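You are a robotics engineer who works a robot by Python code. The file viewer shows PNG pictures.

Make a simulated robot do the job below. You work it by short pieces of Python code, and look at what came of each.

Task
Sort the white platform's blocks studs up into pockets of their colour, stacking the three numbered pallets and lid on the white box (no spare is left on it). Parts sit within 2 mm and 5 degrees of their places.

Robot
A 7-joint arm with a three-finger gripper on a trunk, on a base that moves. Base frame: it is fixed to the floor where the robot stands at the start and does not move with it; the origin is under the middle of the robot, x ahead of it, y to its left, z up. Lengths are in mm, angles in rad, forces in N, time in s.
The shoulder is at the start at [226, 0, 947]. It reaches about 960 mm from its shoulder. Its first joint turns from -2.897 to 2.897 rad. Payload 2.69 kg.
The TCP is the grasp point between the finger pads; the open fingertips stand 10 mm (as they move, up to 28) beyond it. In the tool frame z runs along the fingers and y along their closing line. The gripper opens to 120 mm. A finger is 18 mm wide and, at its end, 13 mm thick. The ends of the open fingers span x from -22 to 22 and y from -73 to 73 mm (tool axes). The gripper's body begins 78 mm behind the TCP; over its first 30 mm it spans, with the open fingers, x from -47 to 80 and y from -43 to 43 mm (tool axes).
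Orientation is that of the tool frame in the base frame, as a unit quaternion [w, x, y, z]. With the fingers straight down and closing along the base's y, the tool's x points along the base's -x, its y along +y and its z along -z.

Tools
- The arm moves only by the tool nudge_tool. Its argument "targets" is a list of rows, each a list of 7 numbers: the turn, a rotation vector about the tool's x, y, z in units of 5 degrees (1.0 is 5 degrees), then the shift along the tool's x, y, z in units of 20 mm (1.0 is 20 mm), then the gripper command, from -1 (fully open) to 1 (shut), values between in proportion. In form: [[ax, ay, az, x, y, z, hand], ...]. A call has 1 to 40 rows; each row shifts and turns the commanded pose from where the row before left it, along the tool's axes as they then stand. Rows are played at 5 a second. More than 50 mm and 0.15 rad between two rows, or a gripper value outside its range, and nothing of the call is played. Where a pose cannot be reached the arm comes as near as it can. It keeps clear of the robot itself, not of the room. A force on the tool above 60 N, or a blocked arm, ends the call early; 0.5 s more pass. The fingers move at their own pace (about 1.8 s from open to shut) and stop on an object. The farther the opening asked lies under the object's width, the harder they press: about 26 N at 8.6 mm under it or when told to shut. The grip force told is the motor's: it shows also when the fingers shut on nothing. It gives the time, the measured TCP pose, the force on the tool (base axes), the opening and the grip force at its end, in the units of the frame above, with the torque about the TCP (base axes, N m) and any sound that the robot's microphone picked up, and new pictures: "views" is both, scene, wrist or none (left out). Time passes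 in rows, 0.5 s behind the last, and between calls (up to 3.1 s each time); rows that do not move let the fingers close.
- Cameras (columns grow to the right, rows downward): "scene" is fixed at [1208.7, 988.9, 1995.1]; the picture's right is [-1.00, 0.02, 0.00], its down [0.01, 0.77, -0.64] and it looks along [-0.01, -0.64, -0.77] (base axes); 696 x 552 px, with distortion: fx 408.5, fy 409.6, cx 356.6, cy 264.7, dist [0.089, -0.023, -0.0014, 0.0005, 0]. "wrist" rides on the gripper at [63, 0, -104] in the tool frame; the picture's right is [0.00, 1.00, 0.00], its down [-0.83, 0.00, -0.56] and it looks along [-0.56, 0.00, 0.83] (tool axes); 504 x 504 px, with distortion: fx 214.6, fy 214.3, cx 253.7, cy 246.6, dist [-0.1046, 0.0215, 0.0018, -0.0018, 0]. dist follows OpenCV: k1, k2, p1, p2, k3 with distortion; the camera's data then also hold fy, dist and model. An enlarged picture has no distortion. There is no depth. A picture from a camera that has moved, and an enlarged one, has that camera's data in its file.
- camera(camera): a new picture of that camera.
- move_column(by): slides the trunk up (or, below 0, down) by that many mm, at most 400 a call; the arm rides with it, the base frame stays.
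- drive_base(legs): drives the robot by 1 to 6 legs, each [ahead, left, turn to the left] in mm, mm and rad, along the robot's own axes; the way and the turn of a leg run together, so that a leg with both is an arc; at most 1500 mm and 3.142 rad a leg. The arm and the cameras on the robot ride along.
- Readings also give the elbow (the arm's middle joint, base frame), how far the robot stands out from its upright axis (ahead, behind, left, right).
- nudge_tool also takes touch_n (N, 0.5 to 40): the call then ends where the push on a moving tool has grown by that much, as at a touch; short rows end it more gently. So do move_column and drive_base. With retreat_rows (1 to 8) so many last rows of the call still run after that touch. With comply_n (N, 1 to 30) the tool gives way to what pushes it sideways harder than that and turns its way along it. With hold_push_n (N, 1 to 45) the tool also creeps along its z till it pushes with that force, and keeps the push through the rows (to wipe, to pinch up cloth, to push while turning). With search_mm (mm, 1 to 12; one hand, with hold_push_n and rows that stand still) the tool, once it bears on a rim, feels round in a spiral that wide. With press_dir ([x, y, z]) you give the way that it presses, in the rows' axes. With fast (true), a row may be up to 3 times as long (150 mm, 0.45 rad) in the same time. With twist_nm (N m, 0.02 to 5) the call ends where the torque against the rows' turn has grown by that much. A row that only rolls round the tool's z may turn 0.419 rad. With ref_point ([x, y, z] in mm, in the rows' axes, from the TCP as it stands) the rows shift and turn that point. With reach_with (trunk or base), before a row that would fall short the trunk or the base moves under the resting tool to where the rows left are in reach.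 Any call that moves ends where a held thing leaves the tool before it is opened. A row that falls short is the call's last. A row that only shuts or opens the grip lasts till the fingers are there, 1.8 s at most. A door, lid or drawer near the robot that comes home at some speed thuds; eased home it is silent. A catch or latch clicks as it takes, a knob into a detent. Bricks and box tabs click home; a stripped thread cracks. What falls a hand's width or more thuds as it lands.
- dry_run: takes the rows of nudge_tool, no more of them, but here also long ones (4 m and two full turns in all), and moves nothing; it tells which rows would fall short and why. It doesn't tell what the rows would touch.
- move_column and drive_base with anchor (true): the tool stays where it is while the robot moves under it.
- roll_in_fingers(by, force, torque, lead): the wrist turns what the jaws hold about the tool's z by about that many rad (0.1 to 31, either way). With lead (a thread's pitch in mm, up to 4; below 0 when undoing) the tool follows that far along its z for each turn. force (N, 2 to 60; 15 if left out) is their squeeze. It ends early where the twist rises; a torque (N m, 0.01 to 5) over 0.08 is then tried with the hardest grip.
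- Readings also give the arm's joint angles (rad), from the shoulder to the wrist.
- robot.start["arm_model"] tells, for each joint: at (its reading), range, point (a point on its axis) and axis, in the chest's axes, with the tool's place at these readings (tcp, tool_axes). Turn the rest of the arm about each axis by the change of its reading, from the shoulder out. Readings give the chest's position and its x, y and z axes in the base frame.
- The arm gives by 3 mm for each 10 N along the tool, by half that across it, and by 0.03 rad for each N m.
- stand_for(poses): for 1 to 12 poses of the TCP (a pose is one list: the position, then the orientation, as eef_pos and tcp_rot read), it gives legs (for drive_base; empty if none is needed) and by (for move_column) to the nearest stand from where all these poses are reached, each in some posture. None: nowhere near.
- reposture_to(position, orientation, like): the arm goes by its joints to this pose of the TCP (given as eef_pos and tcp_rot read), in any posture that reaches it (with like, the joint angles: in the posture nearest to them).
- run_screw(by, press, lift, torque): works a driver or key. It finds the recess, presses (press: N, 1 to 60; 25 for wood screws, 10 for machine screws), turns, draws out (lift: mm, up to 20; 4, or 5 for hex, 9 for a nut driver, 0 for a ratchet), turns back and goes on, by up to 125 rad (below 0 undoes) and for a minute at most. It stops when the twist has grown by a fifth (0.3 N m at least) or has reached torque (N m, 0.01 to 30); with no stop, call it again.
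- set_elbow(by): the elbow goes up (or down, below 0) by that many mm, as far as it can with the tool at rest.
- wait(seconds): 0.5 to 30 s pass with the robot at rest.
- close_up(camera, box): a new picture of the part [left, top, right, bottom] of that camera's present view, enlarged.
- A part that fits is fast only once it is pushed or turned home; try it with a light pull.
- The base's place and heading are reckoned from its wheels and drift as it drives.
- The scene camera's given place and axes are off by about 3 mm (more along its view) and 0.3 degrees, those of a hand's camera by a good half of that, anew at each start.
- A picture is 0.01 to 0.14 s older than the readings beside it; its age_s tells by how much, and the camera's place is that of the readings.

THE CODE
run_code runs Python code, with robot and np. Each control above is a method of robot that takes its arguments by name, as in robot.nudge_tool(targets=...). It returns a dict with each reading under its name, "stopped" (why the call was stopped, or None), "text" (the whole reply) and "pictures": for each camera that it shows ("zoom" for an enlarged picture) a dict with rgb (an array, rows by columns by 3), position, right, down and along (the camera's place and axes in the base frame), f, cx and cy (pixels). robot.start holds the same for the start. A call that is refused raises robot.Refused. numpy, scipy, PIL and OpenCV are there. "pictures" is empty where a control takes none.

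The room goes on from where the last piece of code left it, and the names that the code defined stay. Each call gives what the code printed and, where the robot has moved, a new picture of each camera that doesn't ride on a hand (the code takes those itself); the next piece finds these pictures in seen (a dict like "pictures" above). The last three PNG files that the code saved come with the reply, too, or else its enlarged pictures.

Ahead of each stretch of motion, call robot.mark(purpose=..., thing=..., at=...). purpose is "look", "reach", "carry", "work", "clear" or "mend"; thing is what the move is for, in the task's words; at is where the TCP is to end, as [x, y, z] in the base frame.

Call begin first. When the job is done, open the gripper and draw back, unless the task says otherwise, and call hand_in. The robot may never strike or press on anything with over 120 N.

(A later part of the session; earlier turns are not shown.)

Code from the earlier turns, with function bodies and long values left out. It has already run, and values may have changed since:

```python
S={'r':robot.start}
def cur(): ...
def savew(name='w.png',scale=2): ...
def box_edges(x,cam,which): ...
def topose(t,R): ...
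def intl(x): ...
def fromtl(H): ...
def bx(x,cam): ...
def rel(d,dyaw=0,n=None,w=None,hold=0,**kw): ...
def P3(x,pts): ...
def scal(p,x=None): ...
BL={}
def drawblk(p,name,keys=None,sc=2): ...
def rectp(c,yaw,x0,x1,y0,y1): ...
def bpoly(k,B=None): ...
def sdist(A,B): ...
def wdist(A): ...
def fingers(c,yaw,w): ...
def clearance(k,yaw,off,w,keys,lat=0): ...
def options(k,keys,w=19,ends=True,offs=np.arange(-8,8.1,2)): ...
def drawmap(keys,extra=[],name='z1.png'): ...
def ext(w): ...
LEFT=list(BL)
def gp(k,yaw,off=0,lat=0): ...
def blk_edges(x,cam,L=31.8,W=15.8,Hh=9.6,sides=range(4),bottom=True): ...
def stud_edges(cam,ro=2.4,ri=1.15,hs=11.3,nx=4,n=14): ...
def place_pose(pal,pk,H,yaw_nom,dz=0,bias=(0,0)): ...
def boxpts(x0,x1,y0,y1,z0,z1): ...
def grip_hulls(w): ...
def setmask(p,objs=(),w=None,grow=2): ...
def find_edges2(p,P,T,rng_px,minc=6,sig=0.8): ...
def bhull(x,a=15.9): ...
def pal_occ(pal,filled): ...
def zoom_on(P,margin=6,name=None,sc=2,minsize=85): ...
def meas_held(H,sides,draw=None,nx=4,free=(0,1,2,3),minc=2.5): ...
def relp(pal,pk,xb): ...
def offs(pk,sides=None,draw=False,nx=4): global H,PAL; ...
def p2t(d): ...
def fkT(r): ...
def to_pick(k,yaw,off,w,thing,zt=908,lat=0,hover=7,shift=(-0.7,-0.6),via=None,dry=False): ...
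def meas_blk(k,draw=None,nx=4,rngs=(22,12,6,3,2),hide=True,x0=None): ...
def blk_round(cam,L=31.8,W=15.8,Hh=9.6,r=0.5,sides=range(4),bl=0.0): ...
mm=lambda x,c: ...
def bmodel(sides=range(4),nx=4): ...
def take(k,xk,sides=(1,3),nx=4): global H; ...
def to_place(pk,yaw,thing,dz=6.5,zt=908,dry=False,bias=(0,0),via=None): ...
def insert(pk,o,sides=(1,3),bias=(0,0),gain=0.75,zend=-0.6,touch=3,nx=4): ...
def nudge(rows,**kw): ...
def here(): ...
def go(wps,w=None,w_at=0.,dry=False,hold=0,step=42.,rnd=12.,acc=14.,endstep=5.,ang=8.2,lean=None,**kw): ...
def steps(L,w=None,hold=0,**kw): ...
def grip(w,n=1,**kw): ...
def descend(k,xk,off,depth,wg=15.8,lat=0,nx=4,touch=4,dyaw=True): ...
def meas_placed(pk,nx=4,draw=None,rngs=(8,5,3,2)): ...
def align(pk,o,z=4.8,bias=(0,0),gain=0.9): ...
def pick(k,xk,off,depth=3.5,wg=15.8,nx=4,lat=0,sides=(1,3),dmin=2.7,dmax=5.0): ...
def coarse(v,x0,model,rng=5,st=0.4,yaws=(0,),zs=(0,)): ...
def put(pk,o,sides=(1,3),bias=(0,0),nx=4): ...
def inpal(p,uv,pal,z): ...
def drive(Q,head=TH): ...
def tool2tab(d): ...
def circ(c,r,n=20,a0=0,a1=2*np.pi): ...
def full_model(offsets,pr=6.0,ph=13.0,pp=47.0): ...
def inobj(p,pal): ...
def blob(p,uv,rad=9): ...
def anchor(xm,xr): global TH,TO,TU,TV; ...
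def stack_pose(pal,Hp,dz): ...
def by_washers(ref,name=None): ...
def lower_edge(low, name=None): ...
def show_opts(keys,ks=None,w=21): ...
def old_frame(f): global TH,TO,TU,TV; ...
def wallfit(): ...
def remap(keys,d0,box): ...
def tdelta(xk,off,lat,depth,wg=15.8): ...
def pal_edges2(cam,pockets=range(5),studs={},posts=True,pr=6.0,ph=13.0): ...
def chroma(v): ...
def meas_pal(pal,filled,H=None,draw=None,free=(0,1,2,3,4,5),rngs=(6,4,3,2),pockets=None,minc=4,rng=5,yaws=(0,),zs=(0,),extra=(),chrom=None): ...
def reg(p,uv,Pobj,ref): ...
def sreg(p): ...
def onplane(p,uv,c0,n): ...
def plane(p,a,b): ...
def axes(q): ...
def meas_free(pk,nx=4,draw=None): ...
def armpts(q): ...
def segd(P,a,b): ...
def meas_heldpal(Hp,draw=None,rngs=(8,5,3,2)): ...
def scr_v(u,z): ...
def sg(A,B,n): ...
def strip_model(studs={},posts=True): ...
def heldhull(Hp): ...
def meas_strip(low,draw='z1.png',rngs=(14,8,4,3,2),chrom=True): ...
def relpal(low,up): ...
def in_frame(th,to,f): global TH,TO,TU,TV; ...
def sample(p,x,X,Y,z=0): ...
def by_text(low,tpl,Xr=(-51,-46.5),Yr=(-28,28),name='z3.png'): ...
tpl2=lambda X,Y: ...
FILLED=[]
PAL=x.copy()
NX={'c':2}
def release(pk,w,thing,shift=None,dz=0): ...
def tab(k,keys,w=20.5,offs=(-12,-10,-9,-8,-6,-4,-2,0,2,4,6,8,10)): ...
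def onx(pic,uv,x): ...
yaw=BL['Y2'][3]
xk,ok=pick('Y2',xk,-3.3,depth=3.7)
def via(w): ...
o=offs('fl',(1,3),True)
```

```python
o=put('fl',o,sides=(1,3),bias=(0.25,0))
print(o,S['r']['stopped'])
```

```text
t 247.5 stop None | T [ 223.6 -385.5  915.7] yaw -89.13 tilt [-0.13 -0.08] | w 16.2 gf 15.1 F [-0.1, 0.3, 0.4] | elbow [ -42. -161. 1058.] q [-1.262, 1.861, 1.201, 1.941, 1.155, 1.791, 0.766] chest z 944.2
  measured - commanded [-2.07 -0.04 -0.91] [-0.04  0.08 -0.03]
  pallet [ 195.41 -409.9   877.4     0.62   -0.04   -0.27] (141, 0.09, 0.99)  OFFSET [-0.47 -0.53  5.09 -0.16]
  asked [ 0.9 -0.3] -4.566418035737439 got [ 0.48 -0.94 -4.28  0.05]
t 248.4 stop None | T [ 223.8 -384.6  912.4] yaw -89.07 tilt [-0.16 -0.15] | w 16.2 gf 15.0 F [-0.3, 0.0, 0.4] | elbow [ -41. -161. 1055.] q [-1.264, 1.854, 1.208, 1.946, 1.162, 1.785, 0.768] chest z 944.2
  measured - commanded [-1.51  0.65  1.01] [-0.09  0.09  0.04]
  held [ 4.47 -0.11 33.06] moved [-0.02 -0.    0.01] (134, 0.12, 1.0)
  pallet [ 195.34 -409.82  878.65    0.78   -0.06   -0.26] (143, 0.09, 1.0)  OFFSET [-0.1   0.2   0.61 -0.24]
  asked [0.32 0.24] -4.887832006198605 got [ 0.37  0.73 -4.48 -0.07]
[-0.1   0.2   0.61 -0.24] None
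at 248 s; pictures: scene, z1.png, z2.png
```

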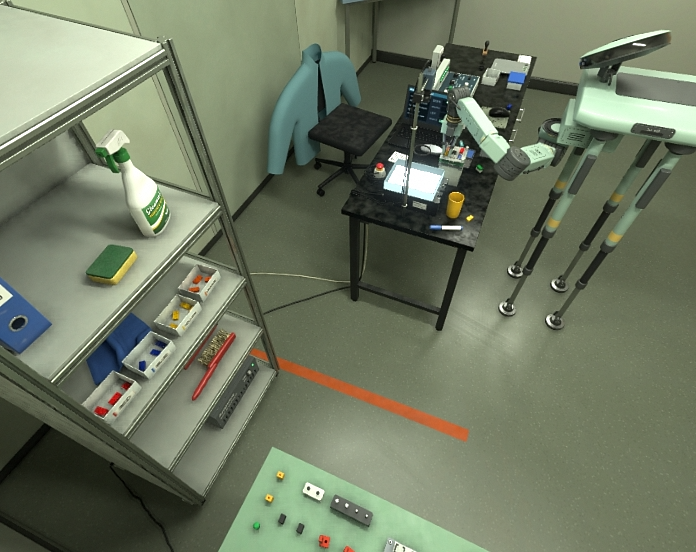

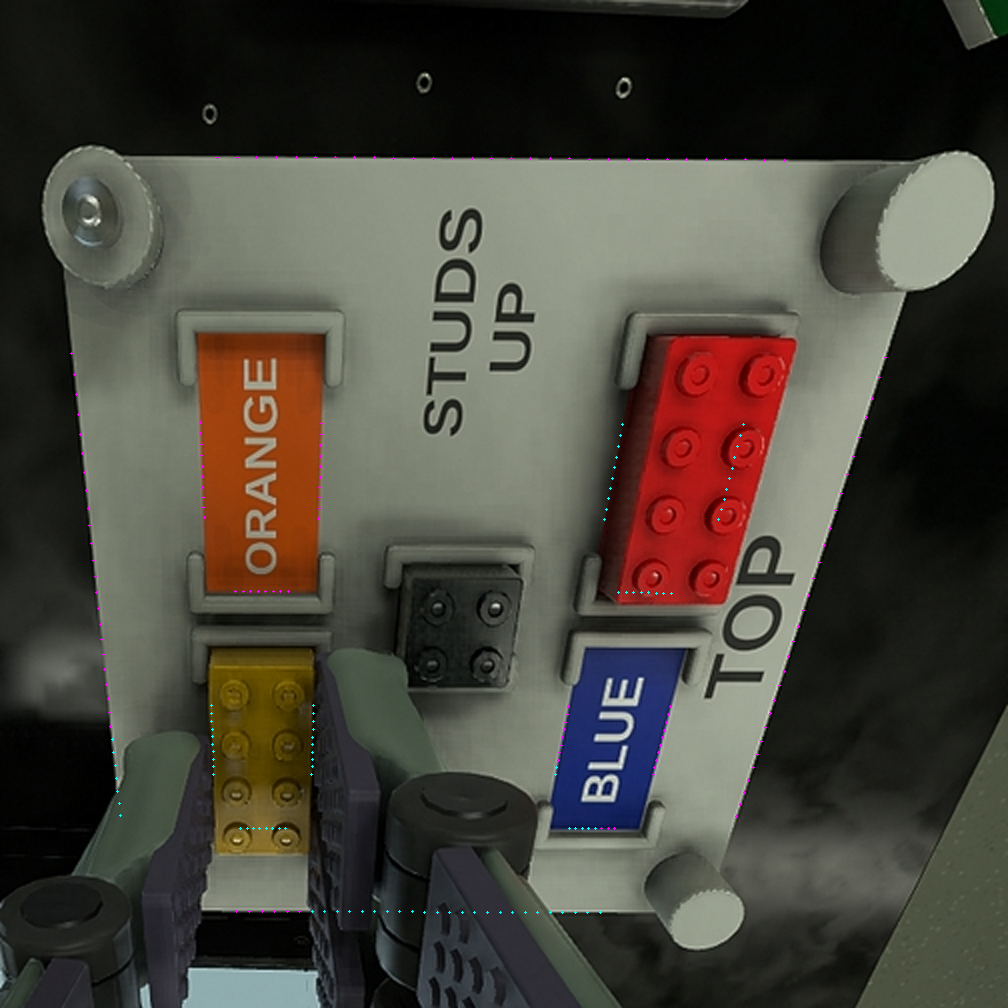

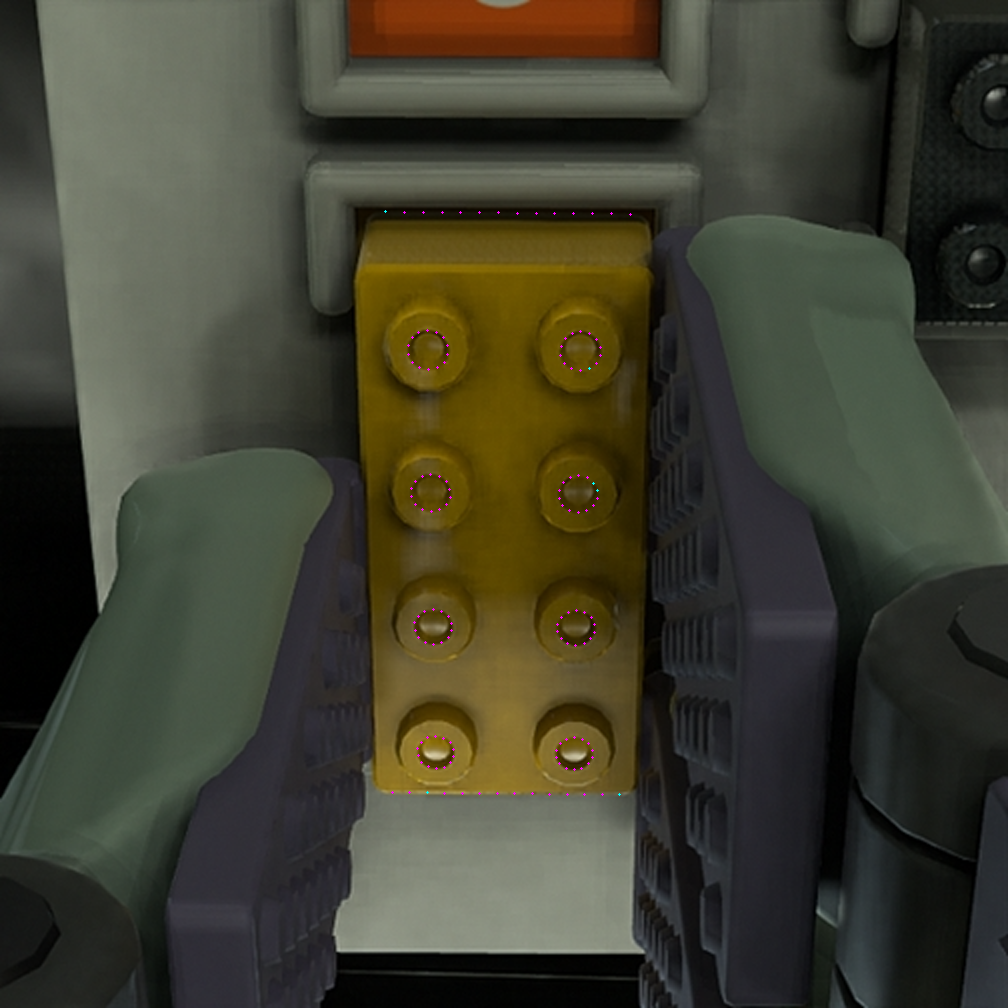

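```python
release('fl',19.3,'yellow block',shift=(0.5,0))
yaw=BL['B3'][3]
print(clearance('B3',yaw,8.5,19.3,LEFT,0.6),clearance('B3',yaw,8.5,19.3,LEFT,4.5))
r=to_pick('B3',yaw,8.5,19.3,'blue block',hover=8.5,lat=4.5,shift=(0,0))
xk=meas_blk('B3','z1.png')
savew()
```

```text
t 249.1 stop None | T [ 224.7 -386.3  910.8] yaw -89.09 tilt [-0.2  -0.17] | w 19.2 gf 0.2 F [0.2, -0.4, -0.2] | elbow [ -41. -161. 1055.] q [-1.262, 1.854, 1.21, 1.946, 1.162, 1.784, 0.766] chest z 944.2
  measured - commanded [-0.71 -1.28 -0.91] [-0.09  0.1   0.01]
   c [-0.41 -0.08  0.   -0.06] (39, 0.08, 1.0)
   nr [-0.24 -0.15  0.   -0.02] (104, 0.16, 1.0)
   fl [-0.01 -0.24 -0.    0.52] (54, 0.41, 0.96)
(np.float64(1.795586958017208), 'wall') (np.float64(5.621379629358694), 'wall')
t 252.2 stop None | T [ 388.8 -161.9  873.7] yaw -11.99 tilt [0.03 0.07] | w 19.2 gf 0.1 F [-0.3, -0.7, -0.4] | elbow [  36. -203. 1046.] q [-1.009, 1.848, 1.562, 0.962, 1.347, 1.735, 0.227] chest z 944.2
  measured - commanded [ 0.91 -0.56  0.42] [ 0.07 -0.03  0.1 ]
  block B3 [ 380.06 -155.47  828.18  -12.18] (149, 0.12, 1.0) vs map [-0.47 -0.35  0.27 -0.1 ] in tool [-9.87 -4.38 45.49]
at 252 s; pictures: scene, z2.png, z1.png, w.png
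```

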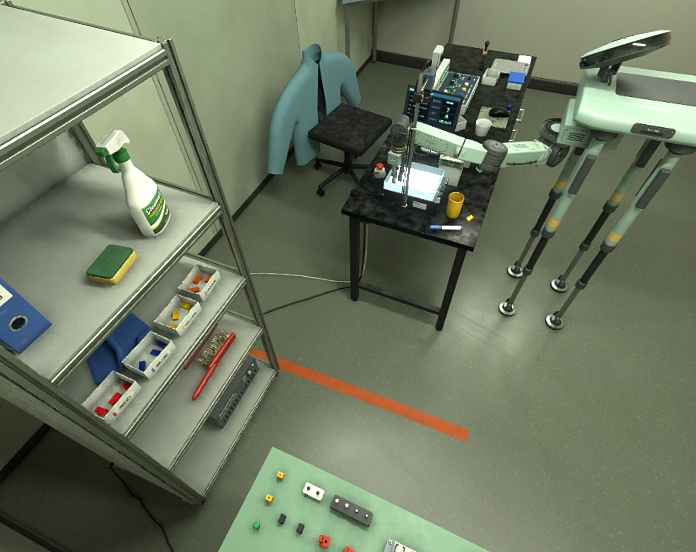

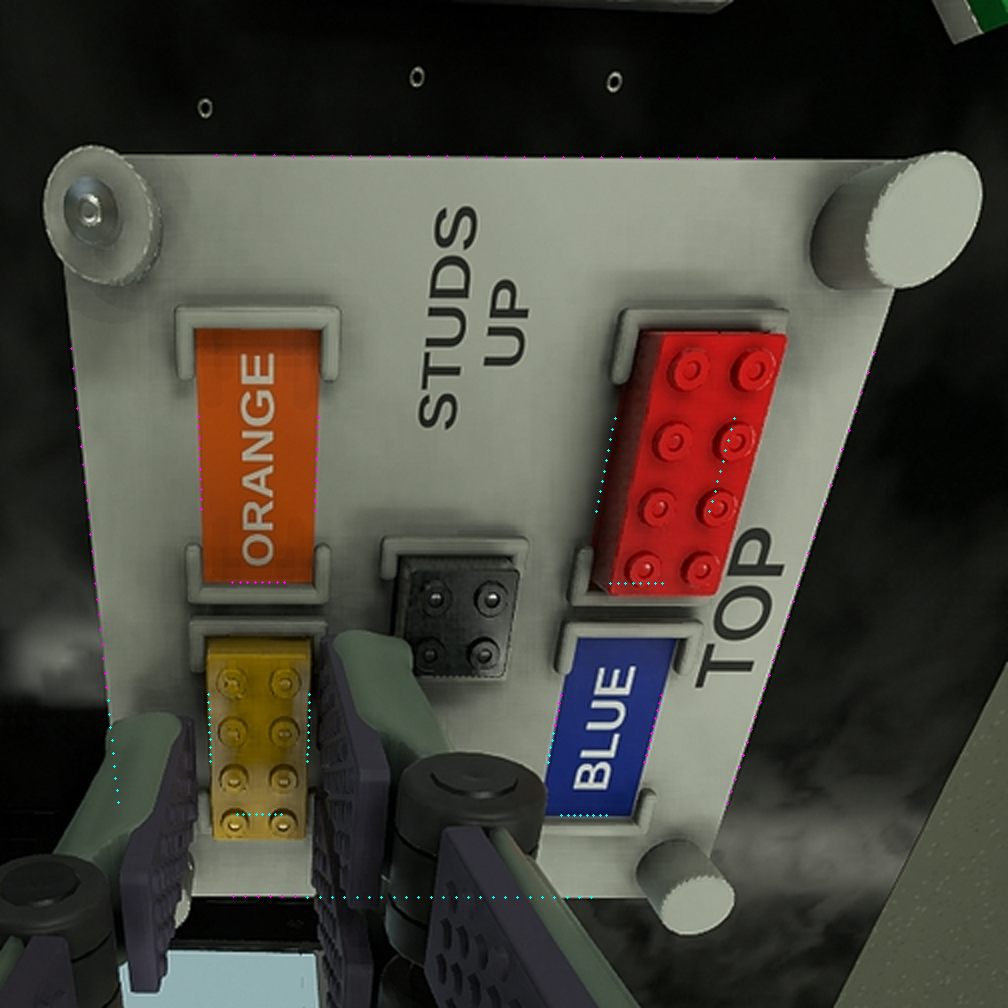

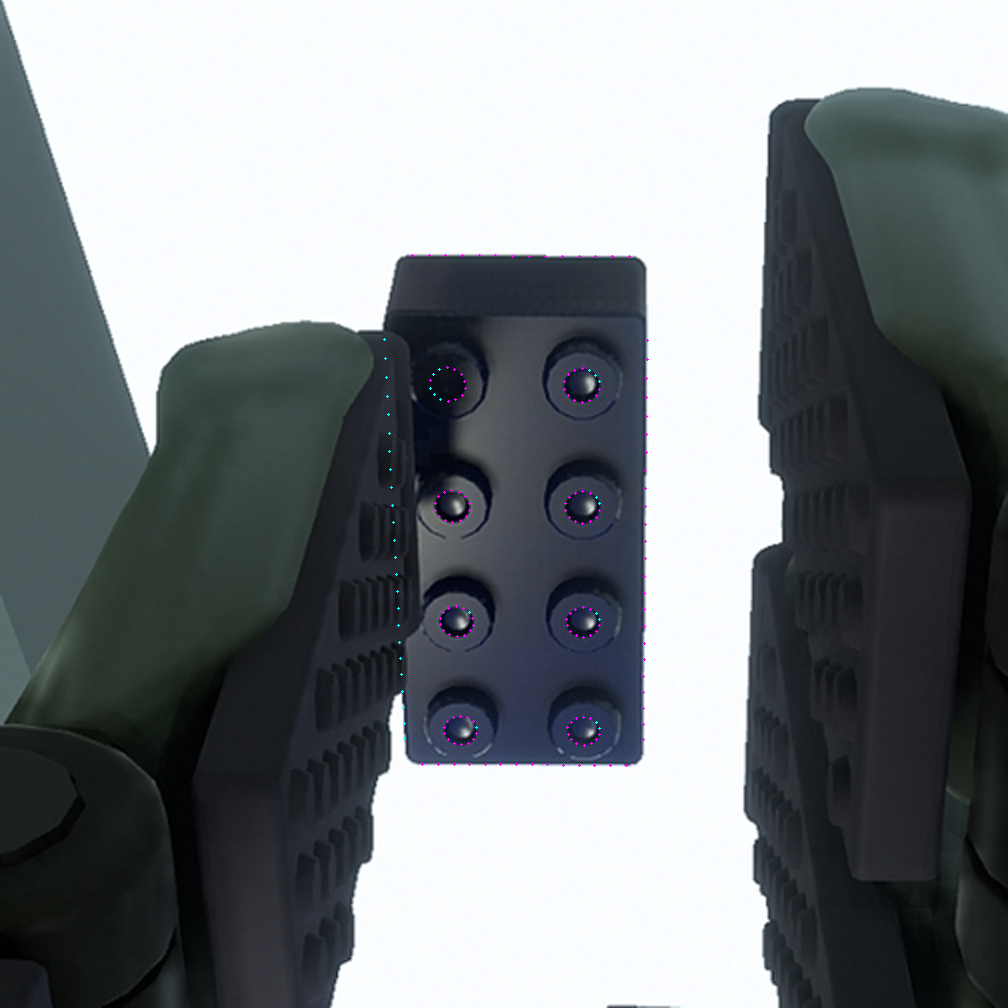

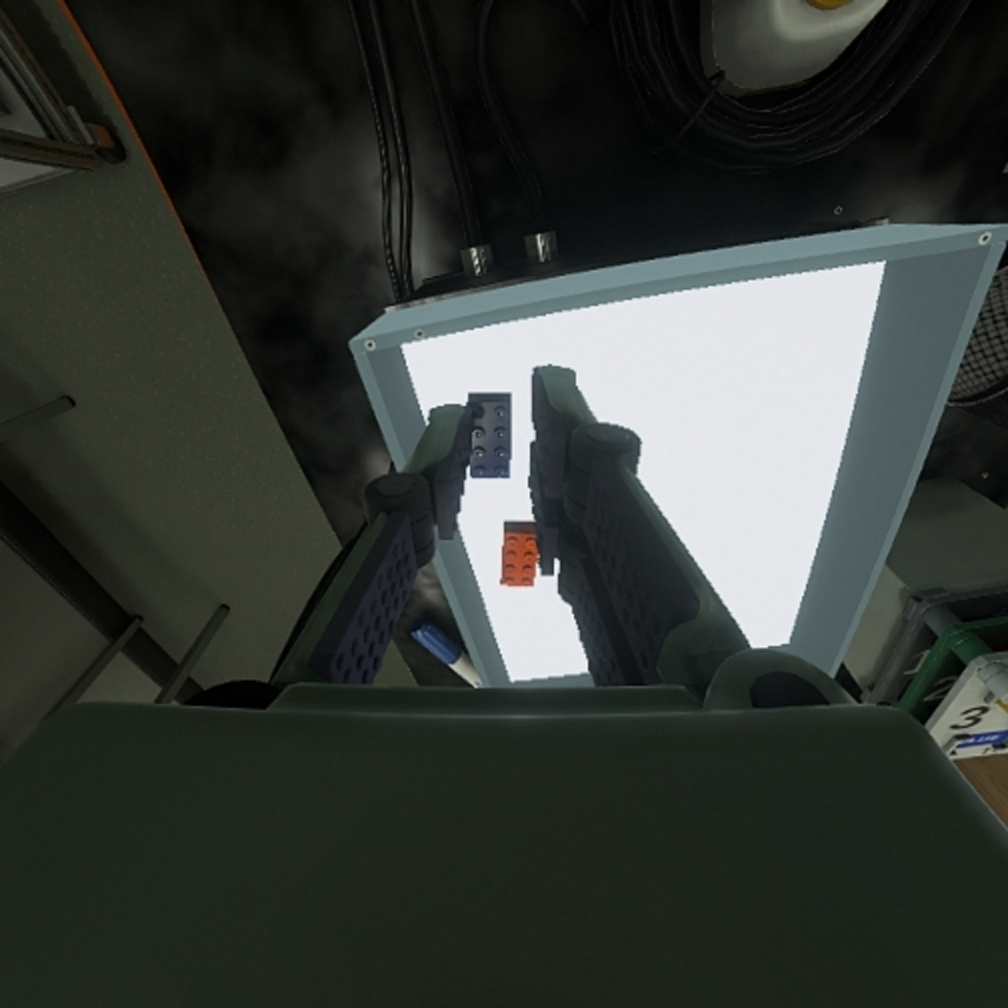

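```python
d=tdelta(xk,8.5,0.3,-3.8);print(d)
r=steps([[d[0]*.7,d[1]*.7,d[2]*.4,0],[d[0]*.3,d[1]*.3,d[2]*.6,0]],touch_n=5)
xk=meas_blk('B3','z2.png',x0=xk)
t=intl(xk)[0]
assert abs(t[1]+0.3)<1.6 and not r['stopped']
xk,ok=pick('B3',xk,8.3,depth=3.7,lat=0.2)
print(ok)
```

```text
[-0.49  4.28 -5.03]
t 253.0 stop None | T [ 388.1 -156.4  868.9] yaw -11.97 tilt [0.07 0.01] | w 19.2 gf 0.0 F [-1.1, -0.1, -1.2] | elbow [  34. -197. 1040.] q [-1.014, 1.84, 1.566, 0.96, 1.353, 1.728, 0.236] chest z 944.2
  measured - commanded [0.44 0.76 0.54] [-0.01 -0.06  0.09]
  block B3 [ 380.26 -155.19  828.01  -12.2 ] (175, 0.11, 1.0) vs map [-0.27 -0.08  0.11 -0.11] in tool [-7.98  0.46 40.85]
t 254.0 stop None | T [ 389.1 -158.8  861.2] yaw -11.94 tilt [0.07 0.08] | w 19.2 gf 0.2 F [0.1, -0.4, 0.0] | elbow [  35. -196. 1039.] q [-1.018, 1.831, 1.569, 0.974, 1.356, 1.716, 0.227] chest z 944.2
  measured - commanded [ 1.1  -1.17  0.65] [ 0.06 -0.04  0.09]
  block B3 [ 380.56 -156.08  828.5   -12.15] (176, 0.11, 0.99) vs map [ 0.03 -0.97  0.59 -0.07] in tool [-8.92 -0.87 32.74]
  asked [ 0.19 -0.71 -7.9 ] error in tool [-0.62 -0.67 -0.2 ] depth 3.90
t 255.1 stop None | T [ 389.  -158.8  861.2] yaw -11.94 tilt [0.07 0.08] | w 16.0 gf 15.7 F [0.3, -0.1, -0.1] | elbow [  35. -196. 1039.] q [-1.018, 1.831, 1.569, 0.974, 1.356, 1.716, 0.227] chest z 944.2
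  measured - commanded [ 0.64 -0.77  0.45] [ 0.04 -0.03  0.07]
  held [-8.89 -0.17 32.8 ] yaw in tool 0.21 (125, 0.08, 1.0) free tilt [ 0.2  -0.23] depth 3.87
True
at 255 s; pictures: scene, z2.png, z1.png
```

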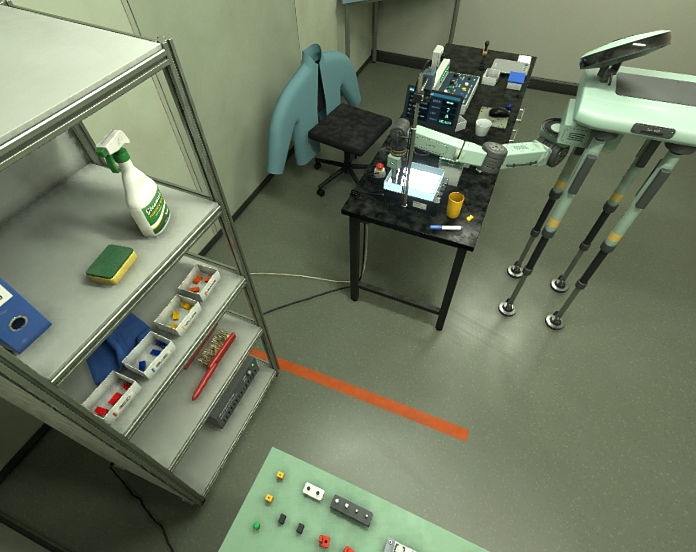

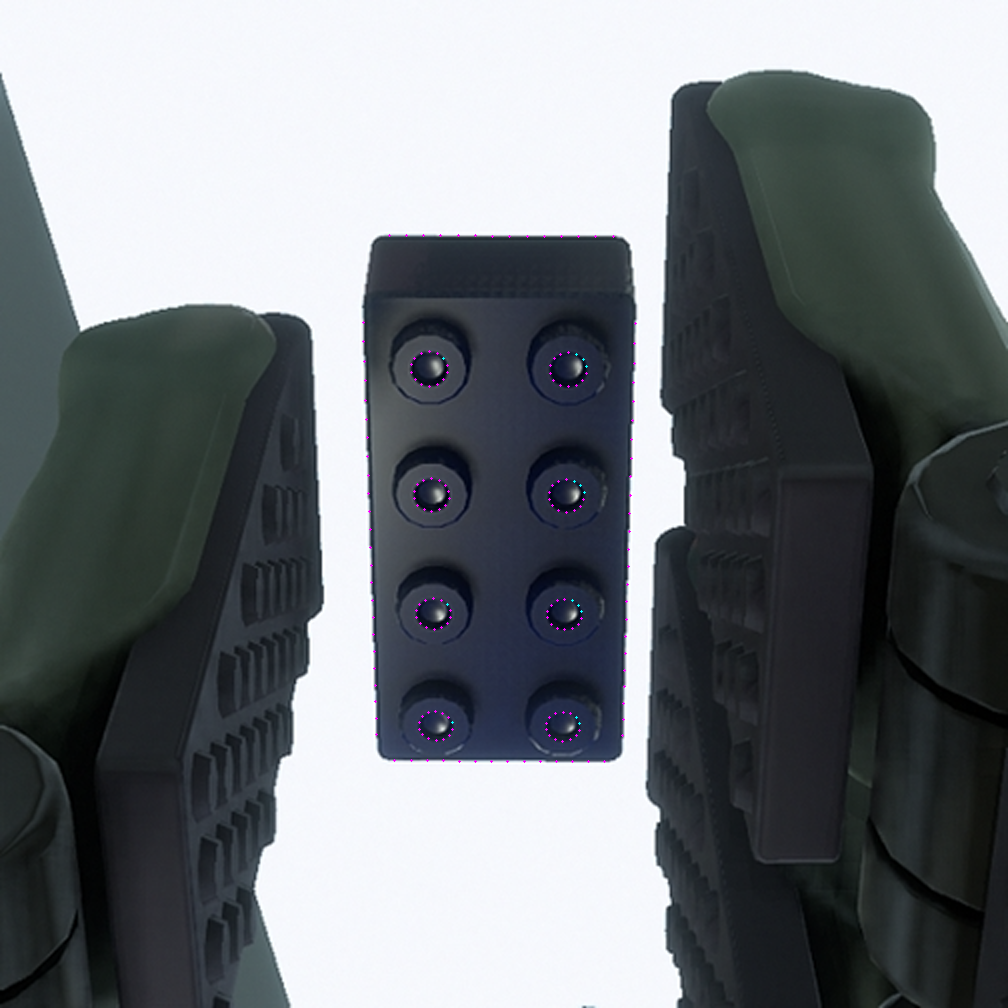

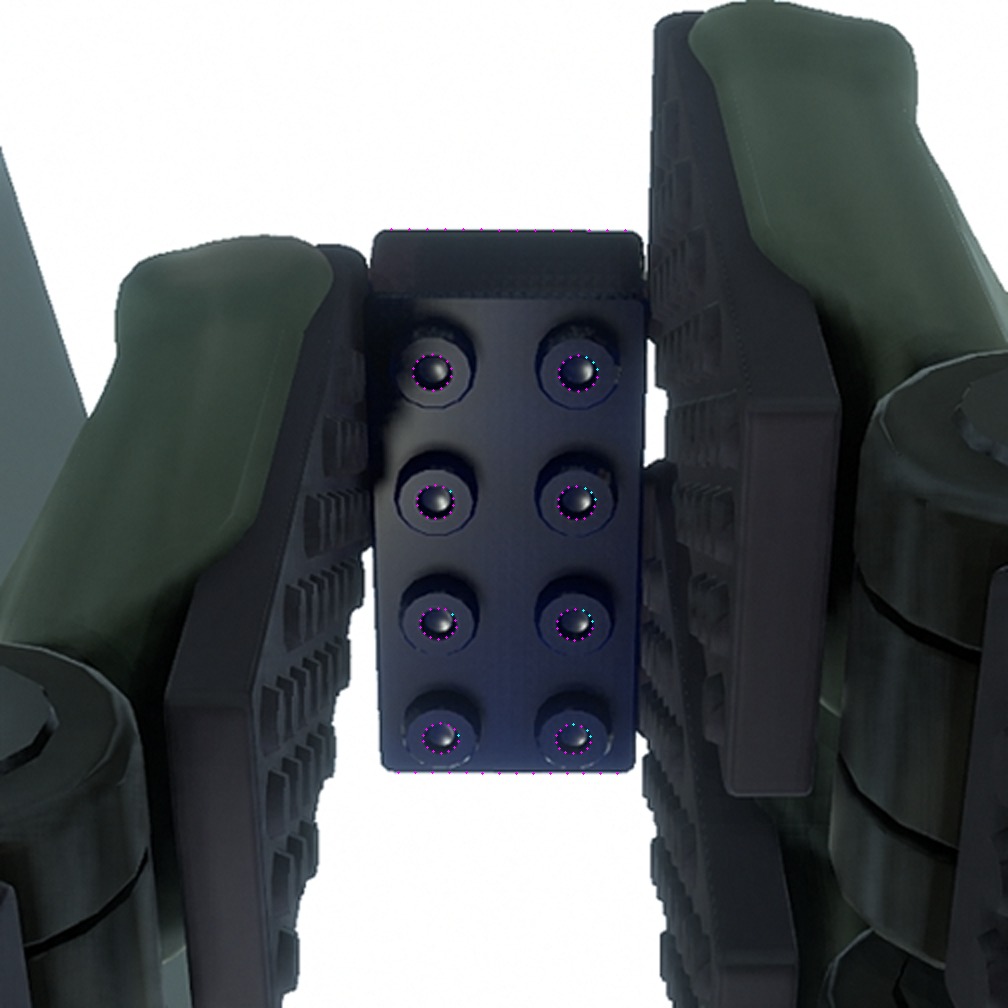

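```python
PAL[:]=[196.8,-410.3,878.5,0.55,0,0]
def via(w): w[0][1]-=5;return w
r=to_place('nl',90,'blue block',dz=10,bias=(0,-0.3),via=via)
o=offs('nl',(1,3),True)
print([meas_placed(k,nx=NX.get(k,4)) for k in FILLED])
```

```text
t 259.1 stop None | T [ 167.9 -380.1  920.5] yaw 90.84 tilt [0.05 0.15] | w 16.0 gf 15.1 F [0.8, 0.5, -0.1] | elbow [-106. -155. 1093.] q [-1.447, 1.953, 1.161, 2.103, 1.033, 1.703, -2.367] chest z 944.4
  measured - commanded [ 0.25  1.84 -0.83] [ 0.15 -0.05  0.07]
  held [-8.76 -0.18 32.55] moved [ 0.13 -0.01 -0.25] (136, 0.12, 0.99)
  pallet [ 196.65 -410.3   877.67    0.67   -0.06    0.01] (61, 0.05, 1.0)  OFFSET [ 0.46  1.8  10.26 -0.07]
[(array([ 0.,  0.,  0., -0.]), (0, nan, nan)), (array([ 0.01, -0.36, -0.  ,  0.02]), (106, 0.12, 1.0)), (array([0.08, 0.3 , 0.  , 0.01]), (67, 0.12, 1.0))]
at 259 s; pictures: scene, z1.png, z2.png
```

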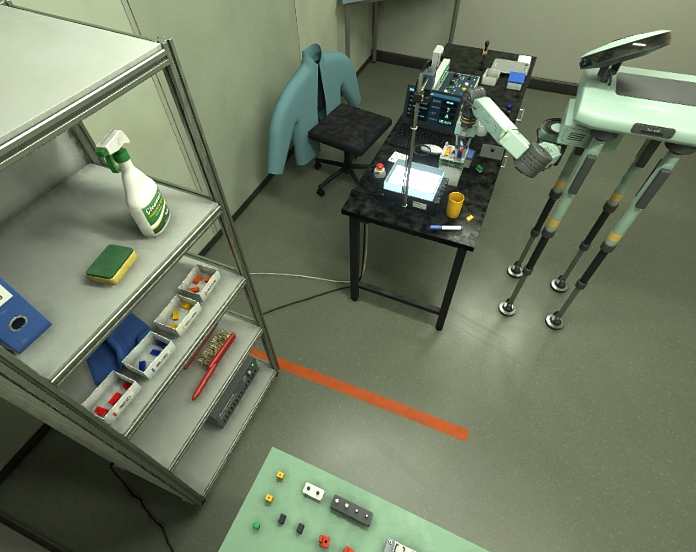

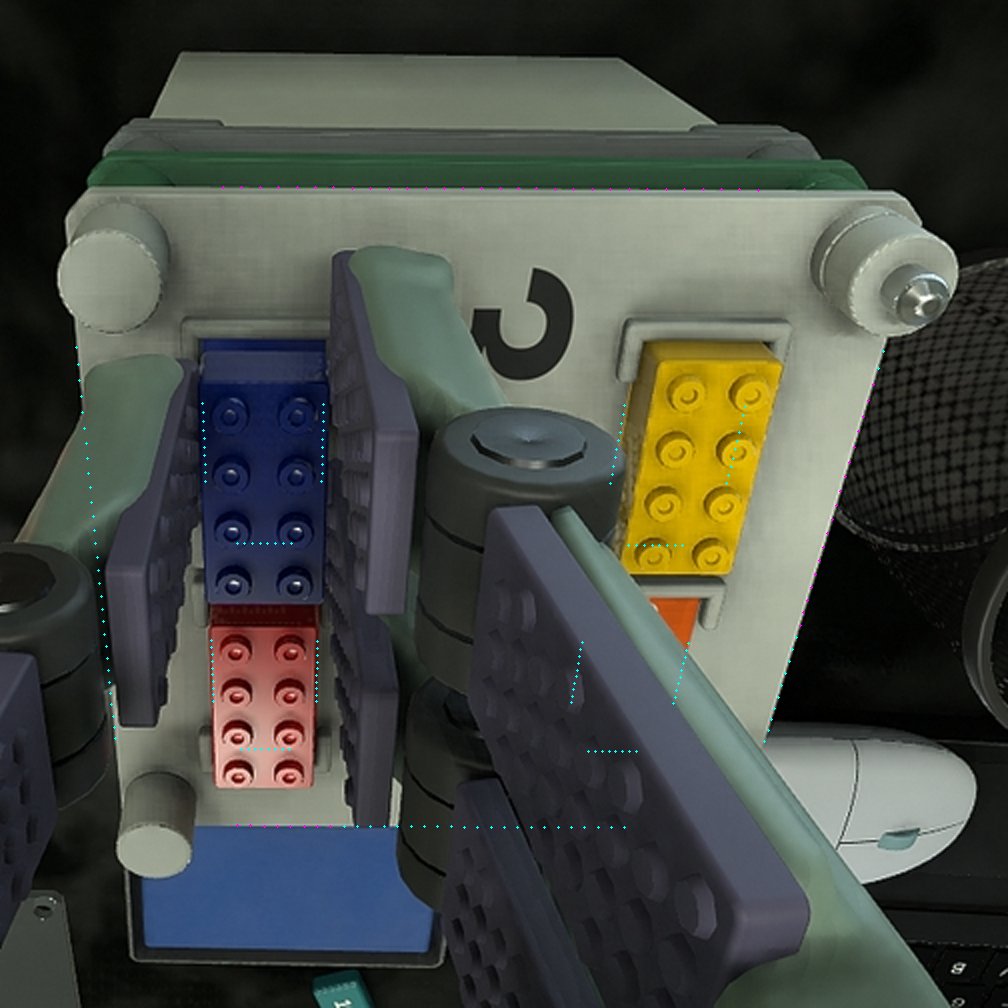

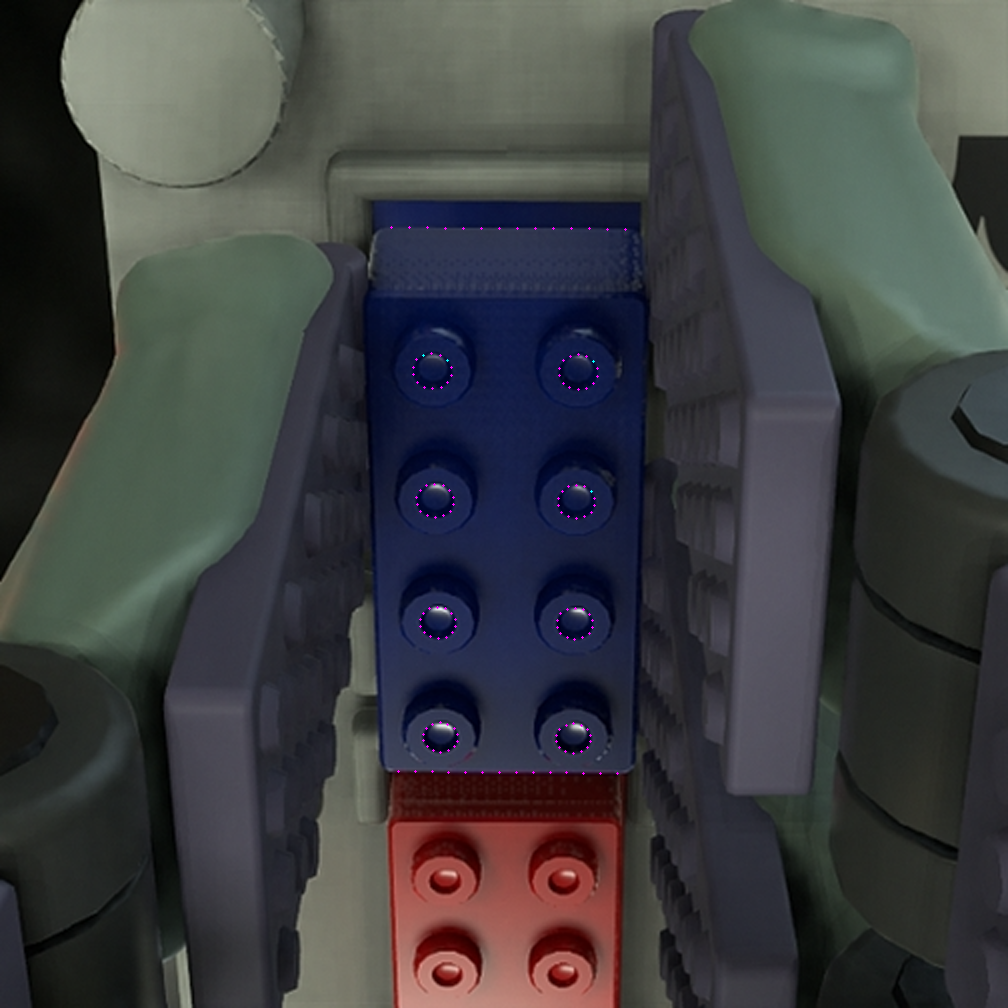

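```python
o=put('nl',o,sides=(1,3),bias=(0.05,-0.1))
print(o,S['r']['stopped'])
print([meas_placed(k,nx=NX.get(k,4)) for k in FILLED[1:]])
```

```text
t 259.9 stop None | T [ 167.4 -381.8  916.9] yaw 90.74 tilt [0.2 0.1] | w 16.0 gf 15.1 F [0.7, -0.2, -0.8] | elbow [-104. -153. 1087.] q [-1.447, 1.95, 1.168, 2.114, 1.04, 1.693, -2.374] chest z 944.4
  measured - commanded [-0.06  0.96  1.27] [ 0.06 -0.18 -0.05]
  pallet [ 196.57 -410.26  879.      0.62   -0.08    0.  ] (60, 0.04, 1.0)  OFFSET [ 0.04  0.    5.33 -0.11]
  asked [-0.29 -1.43] -5.456954430393693 got [-0.42 -1.8  -4.93 -0.04]
t 261.0 stop None | T [ 167.6 -382.4  910.8] yaw 90.74 tilt [0.19 0.11] | w 16.0 gf 15.9 F [0.3, 0.5, -0.5] | elbow [-105. -148. 1088.] q [-1.447, 1.946, 1.178, 2.122, 1.047, 1.684, -2.375] chest z 944.4
  measured - commanded [ 0.17  0.16 -0.08] [ 0.04 -0.11 -0.03]
  held [-9.07 -0.19 33.06] moved [-0.31 -0.01  0.52] (138, 0.14, 0.99)
  pallet [ 196.93 -411.1   877.71    0.68   -0.11   -0.03] (60, 0.06, 1.0)  OFFSET [-0.09  0.01  0.03 -0.18]
  asked [ 0.   -0.05] -5.129810147643762 got [-0.13  0.01 -5.3  -0.07]
[-0.09  0.01  0.03 -0.18] None
[(array([-0.01, -0.39, -0.  ,  0.04]), (109, 0.16, 0.99)), (array([0.06, 0.26, 0.  , 0.05]), (73, 0.14, 1.0))]
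at 261 s; pictures: scene, z1.png, z2.png
```

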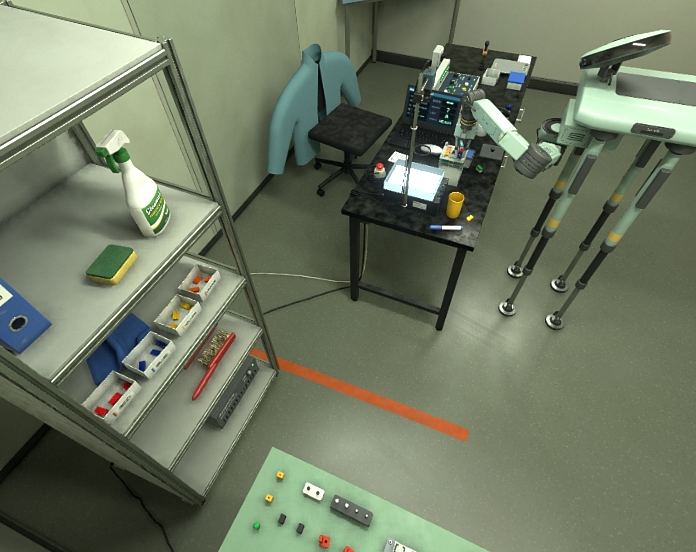

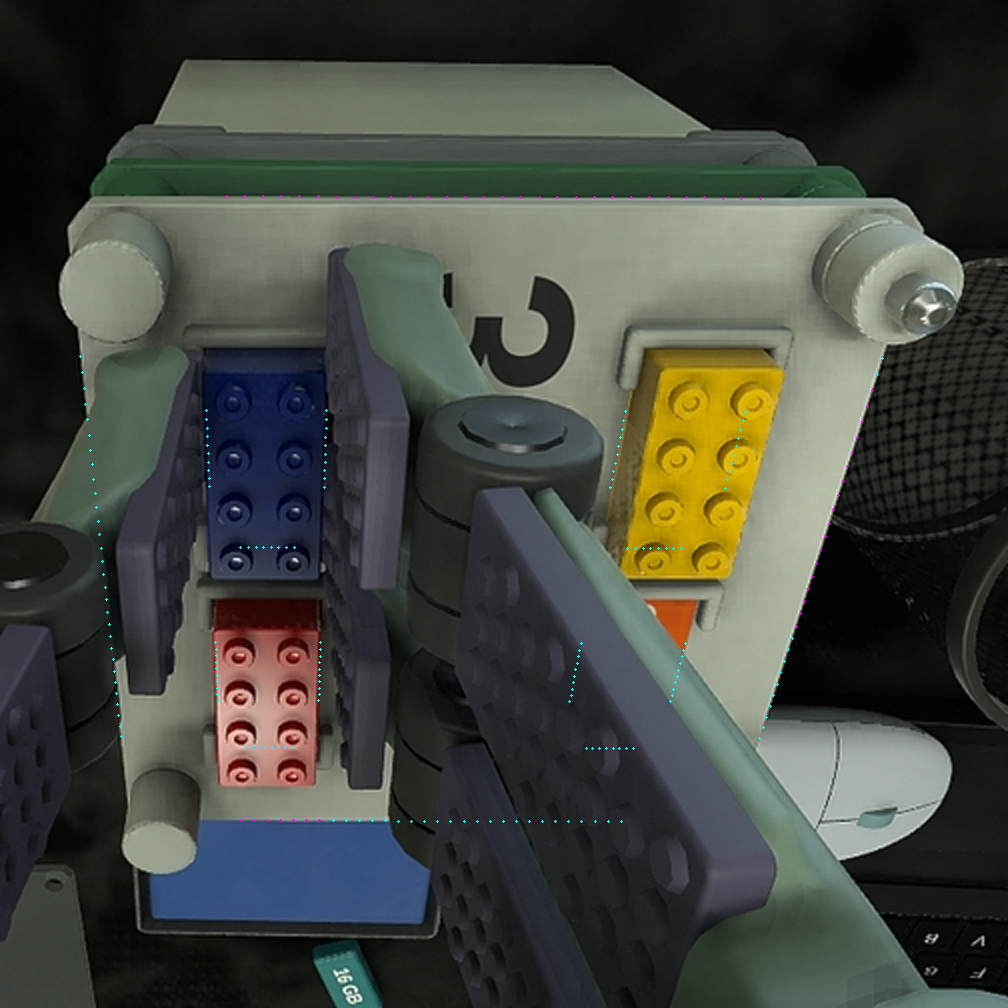

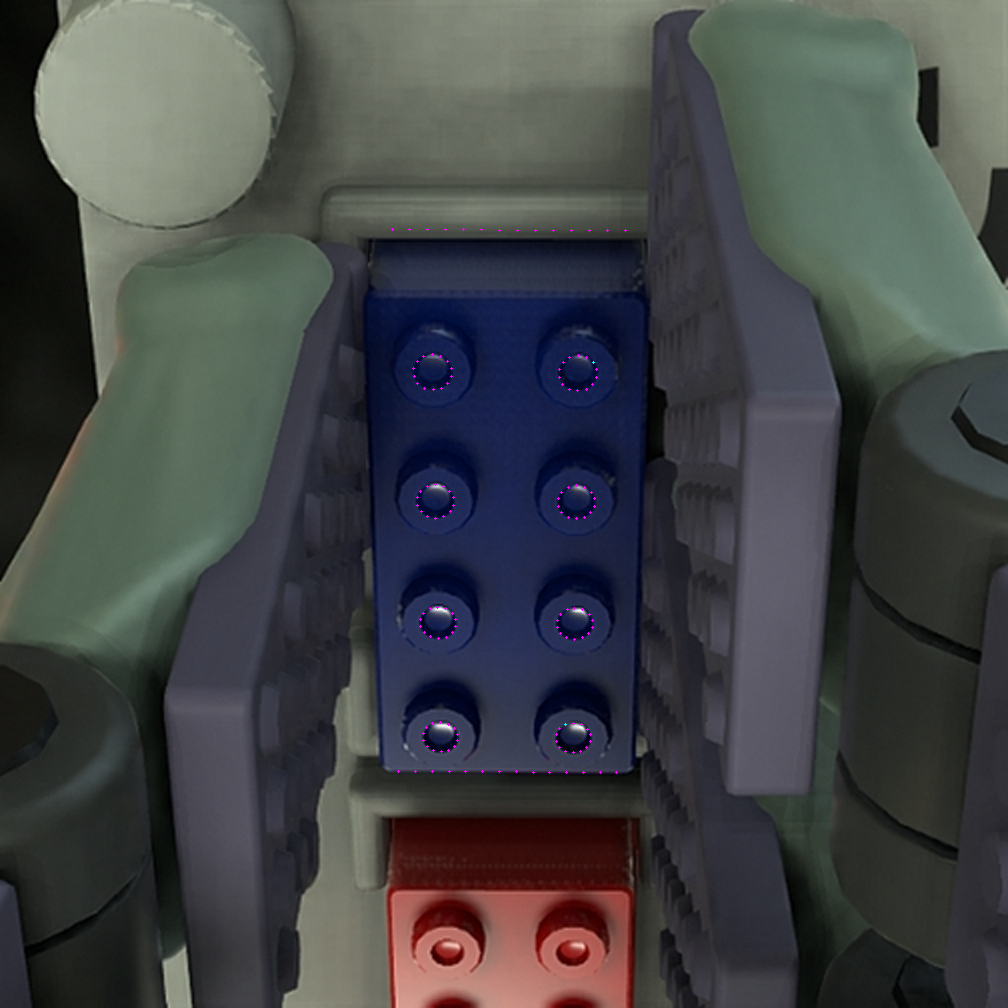

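```python
release('nl',19.3,'blue block')
yaw=BL['O3'][3]
print(clearance('O3',yaw,7.5,19.3,LEFT,0.3),clearance('O3',yaw,7.5,19.3,LEFT,3))
r=to_pick('O3',yaw,7.5,19.3,'orange block',hover=7,lat=2.5,shift=(0,0))
xk=meas_blk('O3','z1.png')
savew()
```

```text
t 261.7 stop None | T [ 167.5 -382.3  910.9] yaw 90.74 tilt [0.19 0.09] | w 19.2 gf 0.2 F [0.1, -0.5, 0.0] | elbow [-105. -148. 1088.] q [-1.447, 1.946, 1.176, 2.122, 1.047, 1.684, -2.375] chest z 944.4
  measured - commanded [0.07 0.24 0.05] [ 0.02 -0.09 -0.02]
   c [ 0.  0.  0. -0.] (0, nan, nan)
   nr [-0.04 -0.33 -0.    0.02] (109, 0.17, 0.99)
   fl [0.01 0.27 0.   0.01] (51, 0.13, 1.0)
   nl [-0.13  0.2   0.   -0.15] (108, 0.08, 0.98)
(np.float64(2.1967992058900574), 'wall') (np.float64(4.8129653742596865), 'wall')
t 265.8 stop None | T [ 326.3 -160.   870.7] yaw -15.42 tilt [-0.22 -0.12] | w 19.2 gf 0.0 F [-0.4, 0.1, -0.2] | elbow [ -25. -156. 1025.] q [-1.222, 1.782, 1.41, 1.279, 1.407, 1.785, 0.168] chest z 944.0
  measured - commanded [-0.6  -0.71 -1.08] [-0.12  0.22 -0.21]
  block O3 [ 319.85 -154.71  828.12  -15.28] (150, 0.09, 1.0) vs map [-0.45  0.16  0.21 -0.07] in tool [-7.52 -3.52 42.54]
at 266 s; pictures: scene, z2.png, z1.png, w.png
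```

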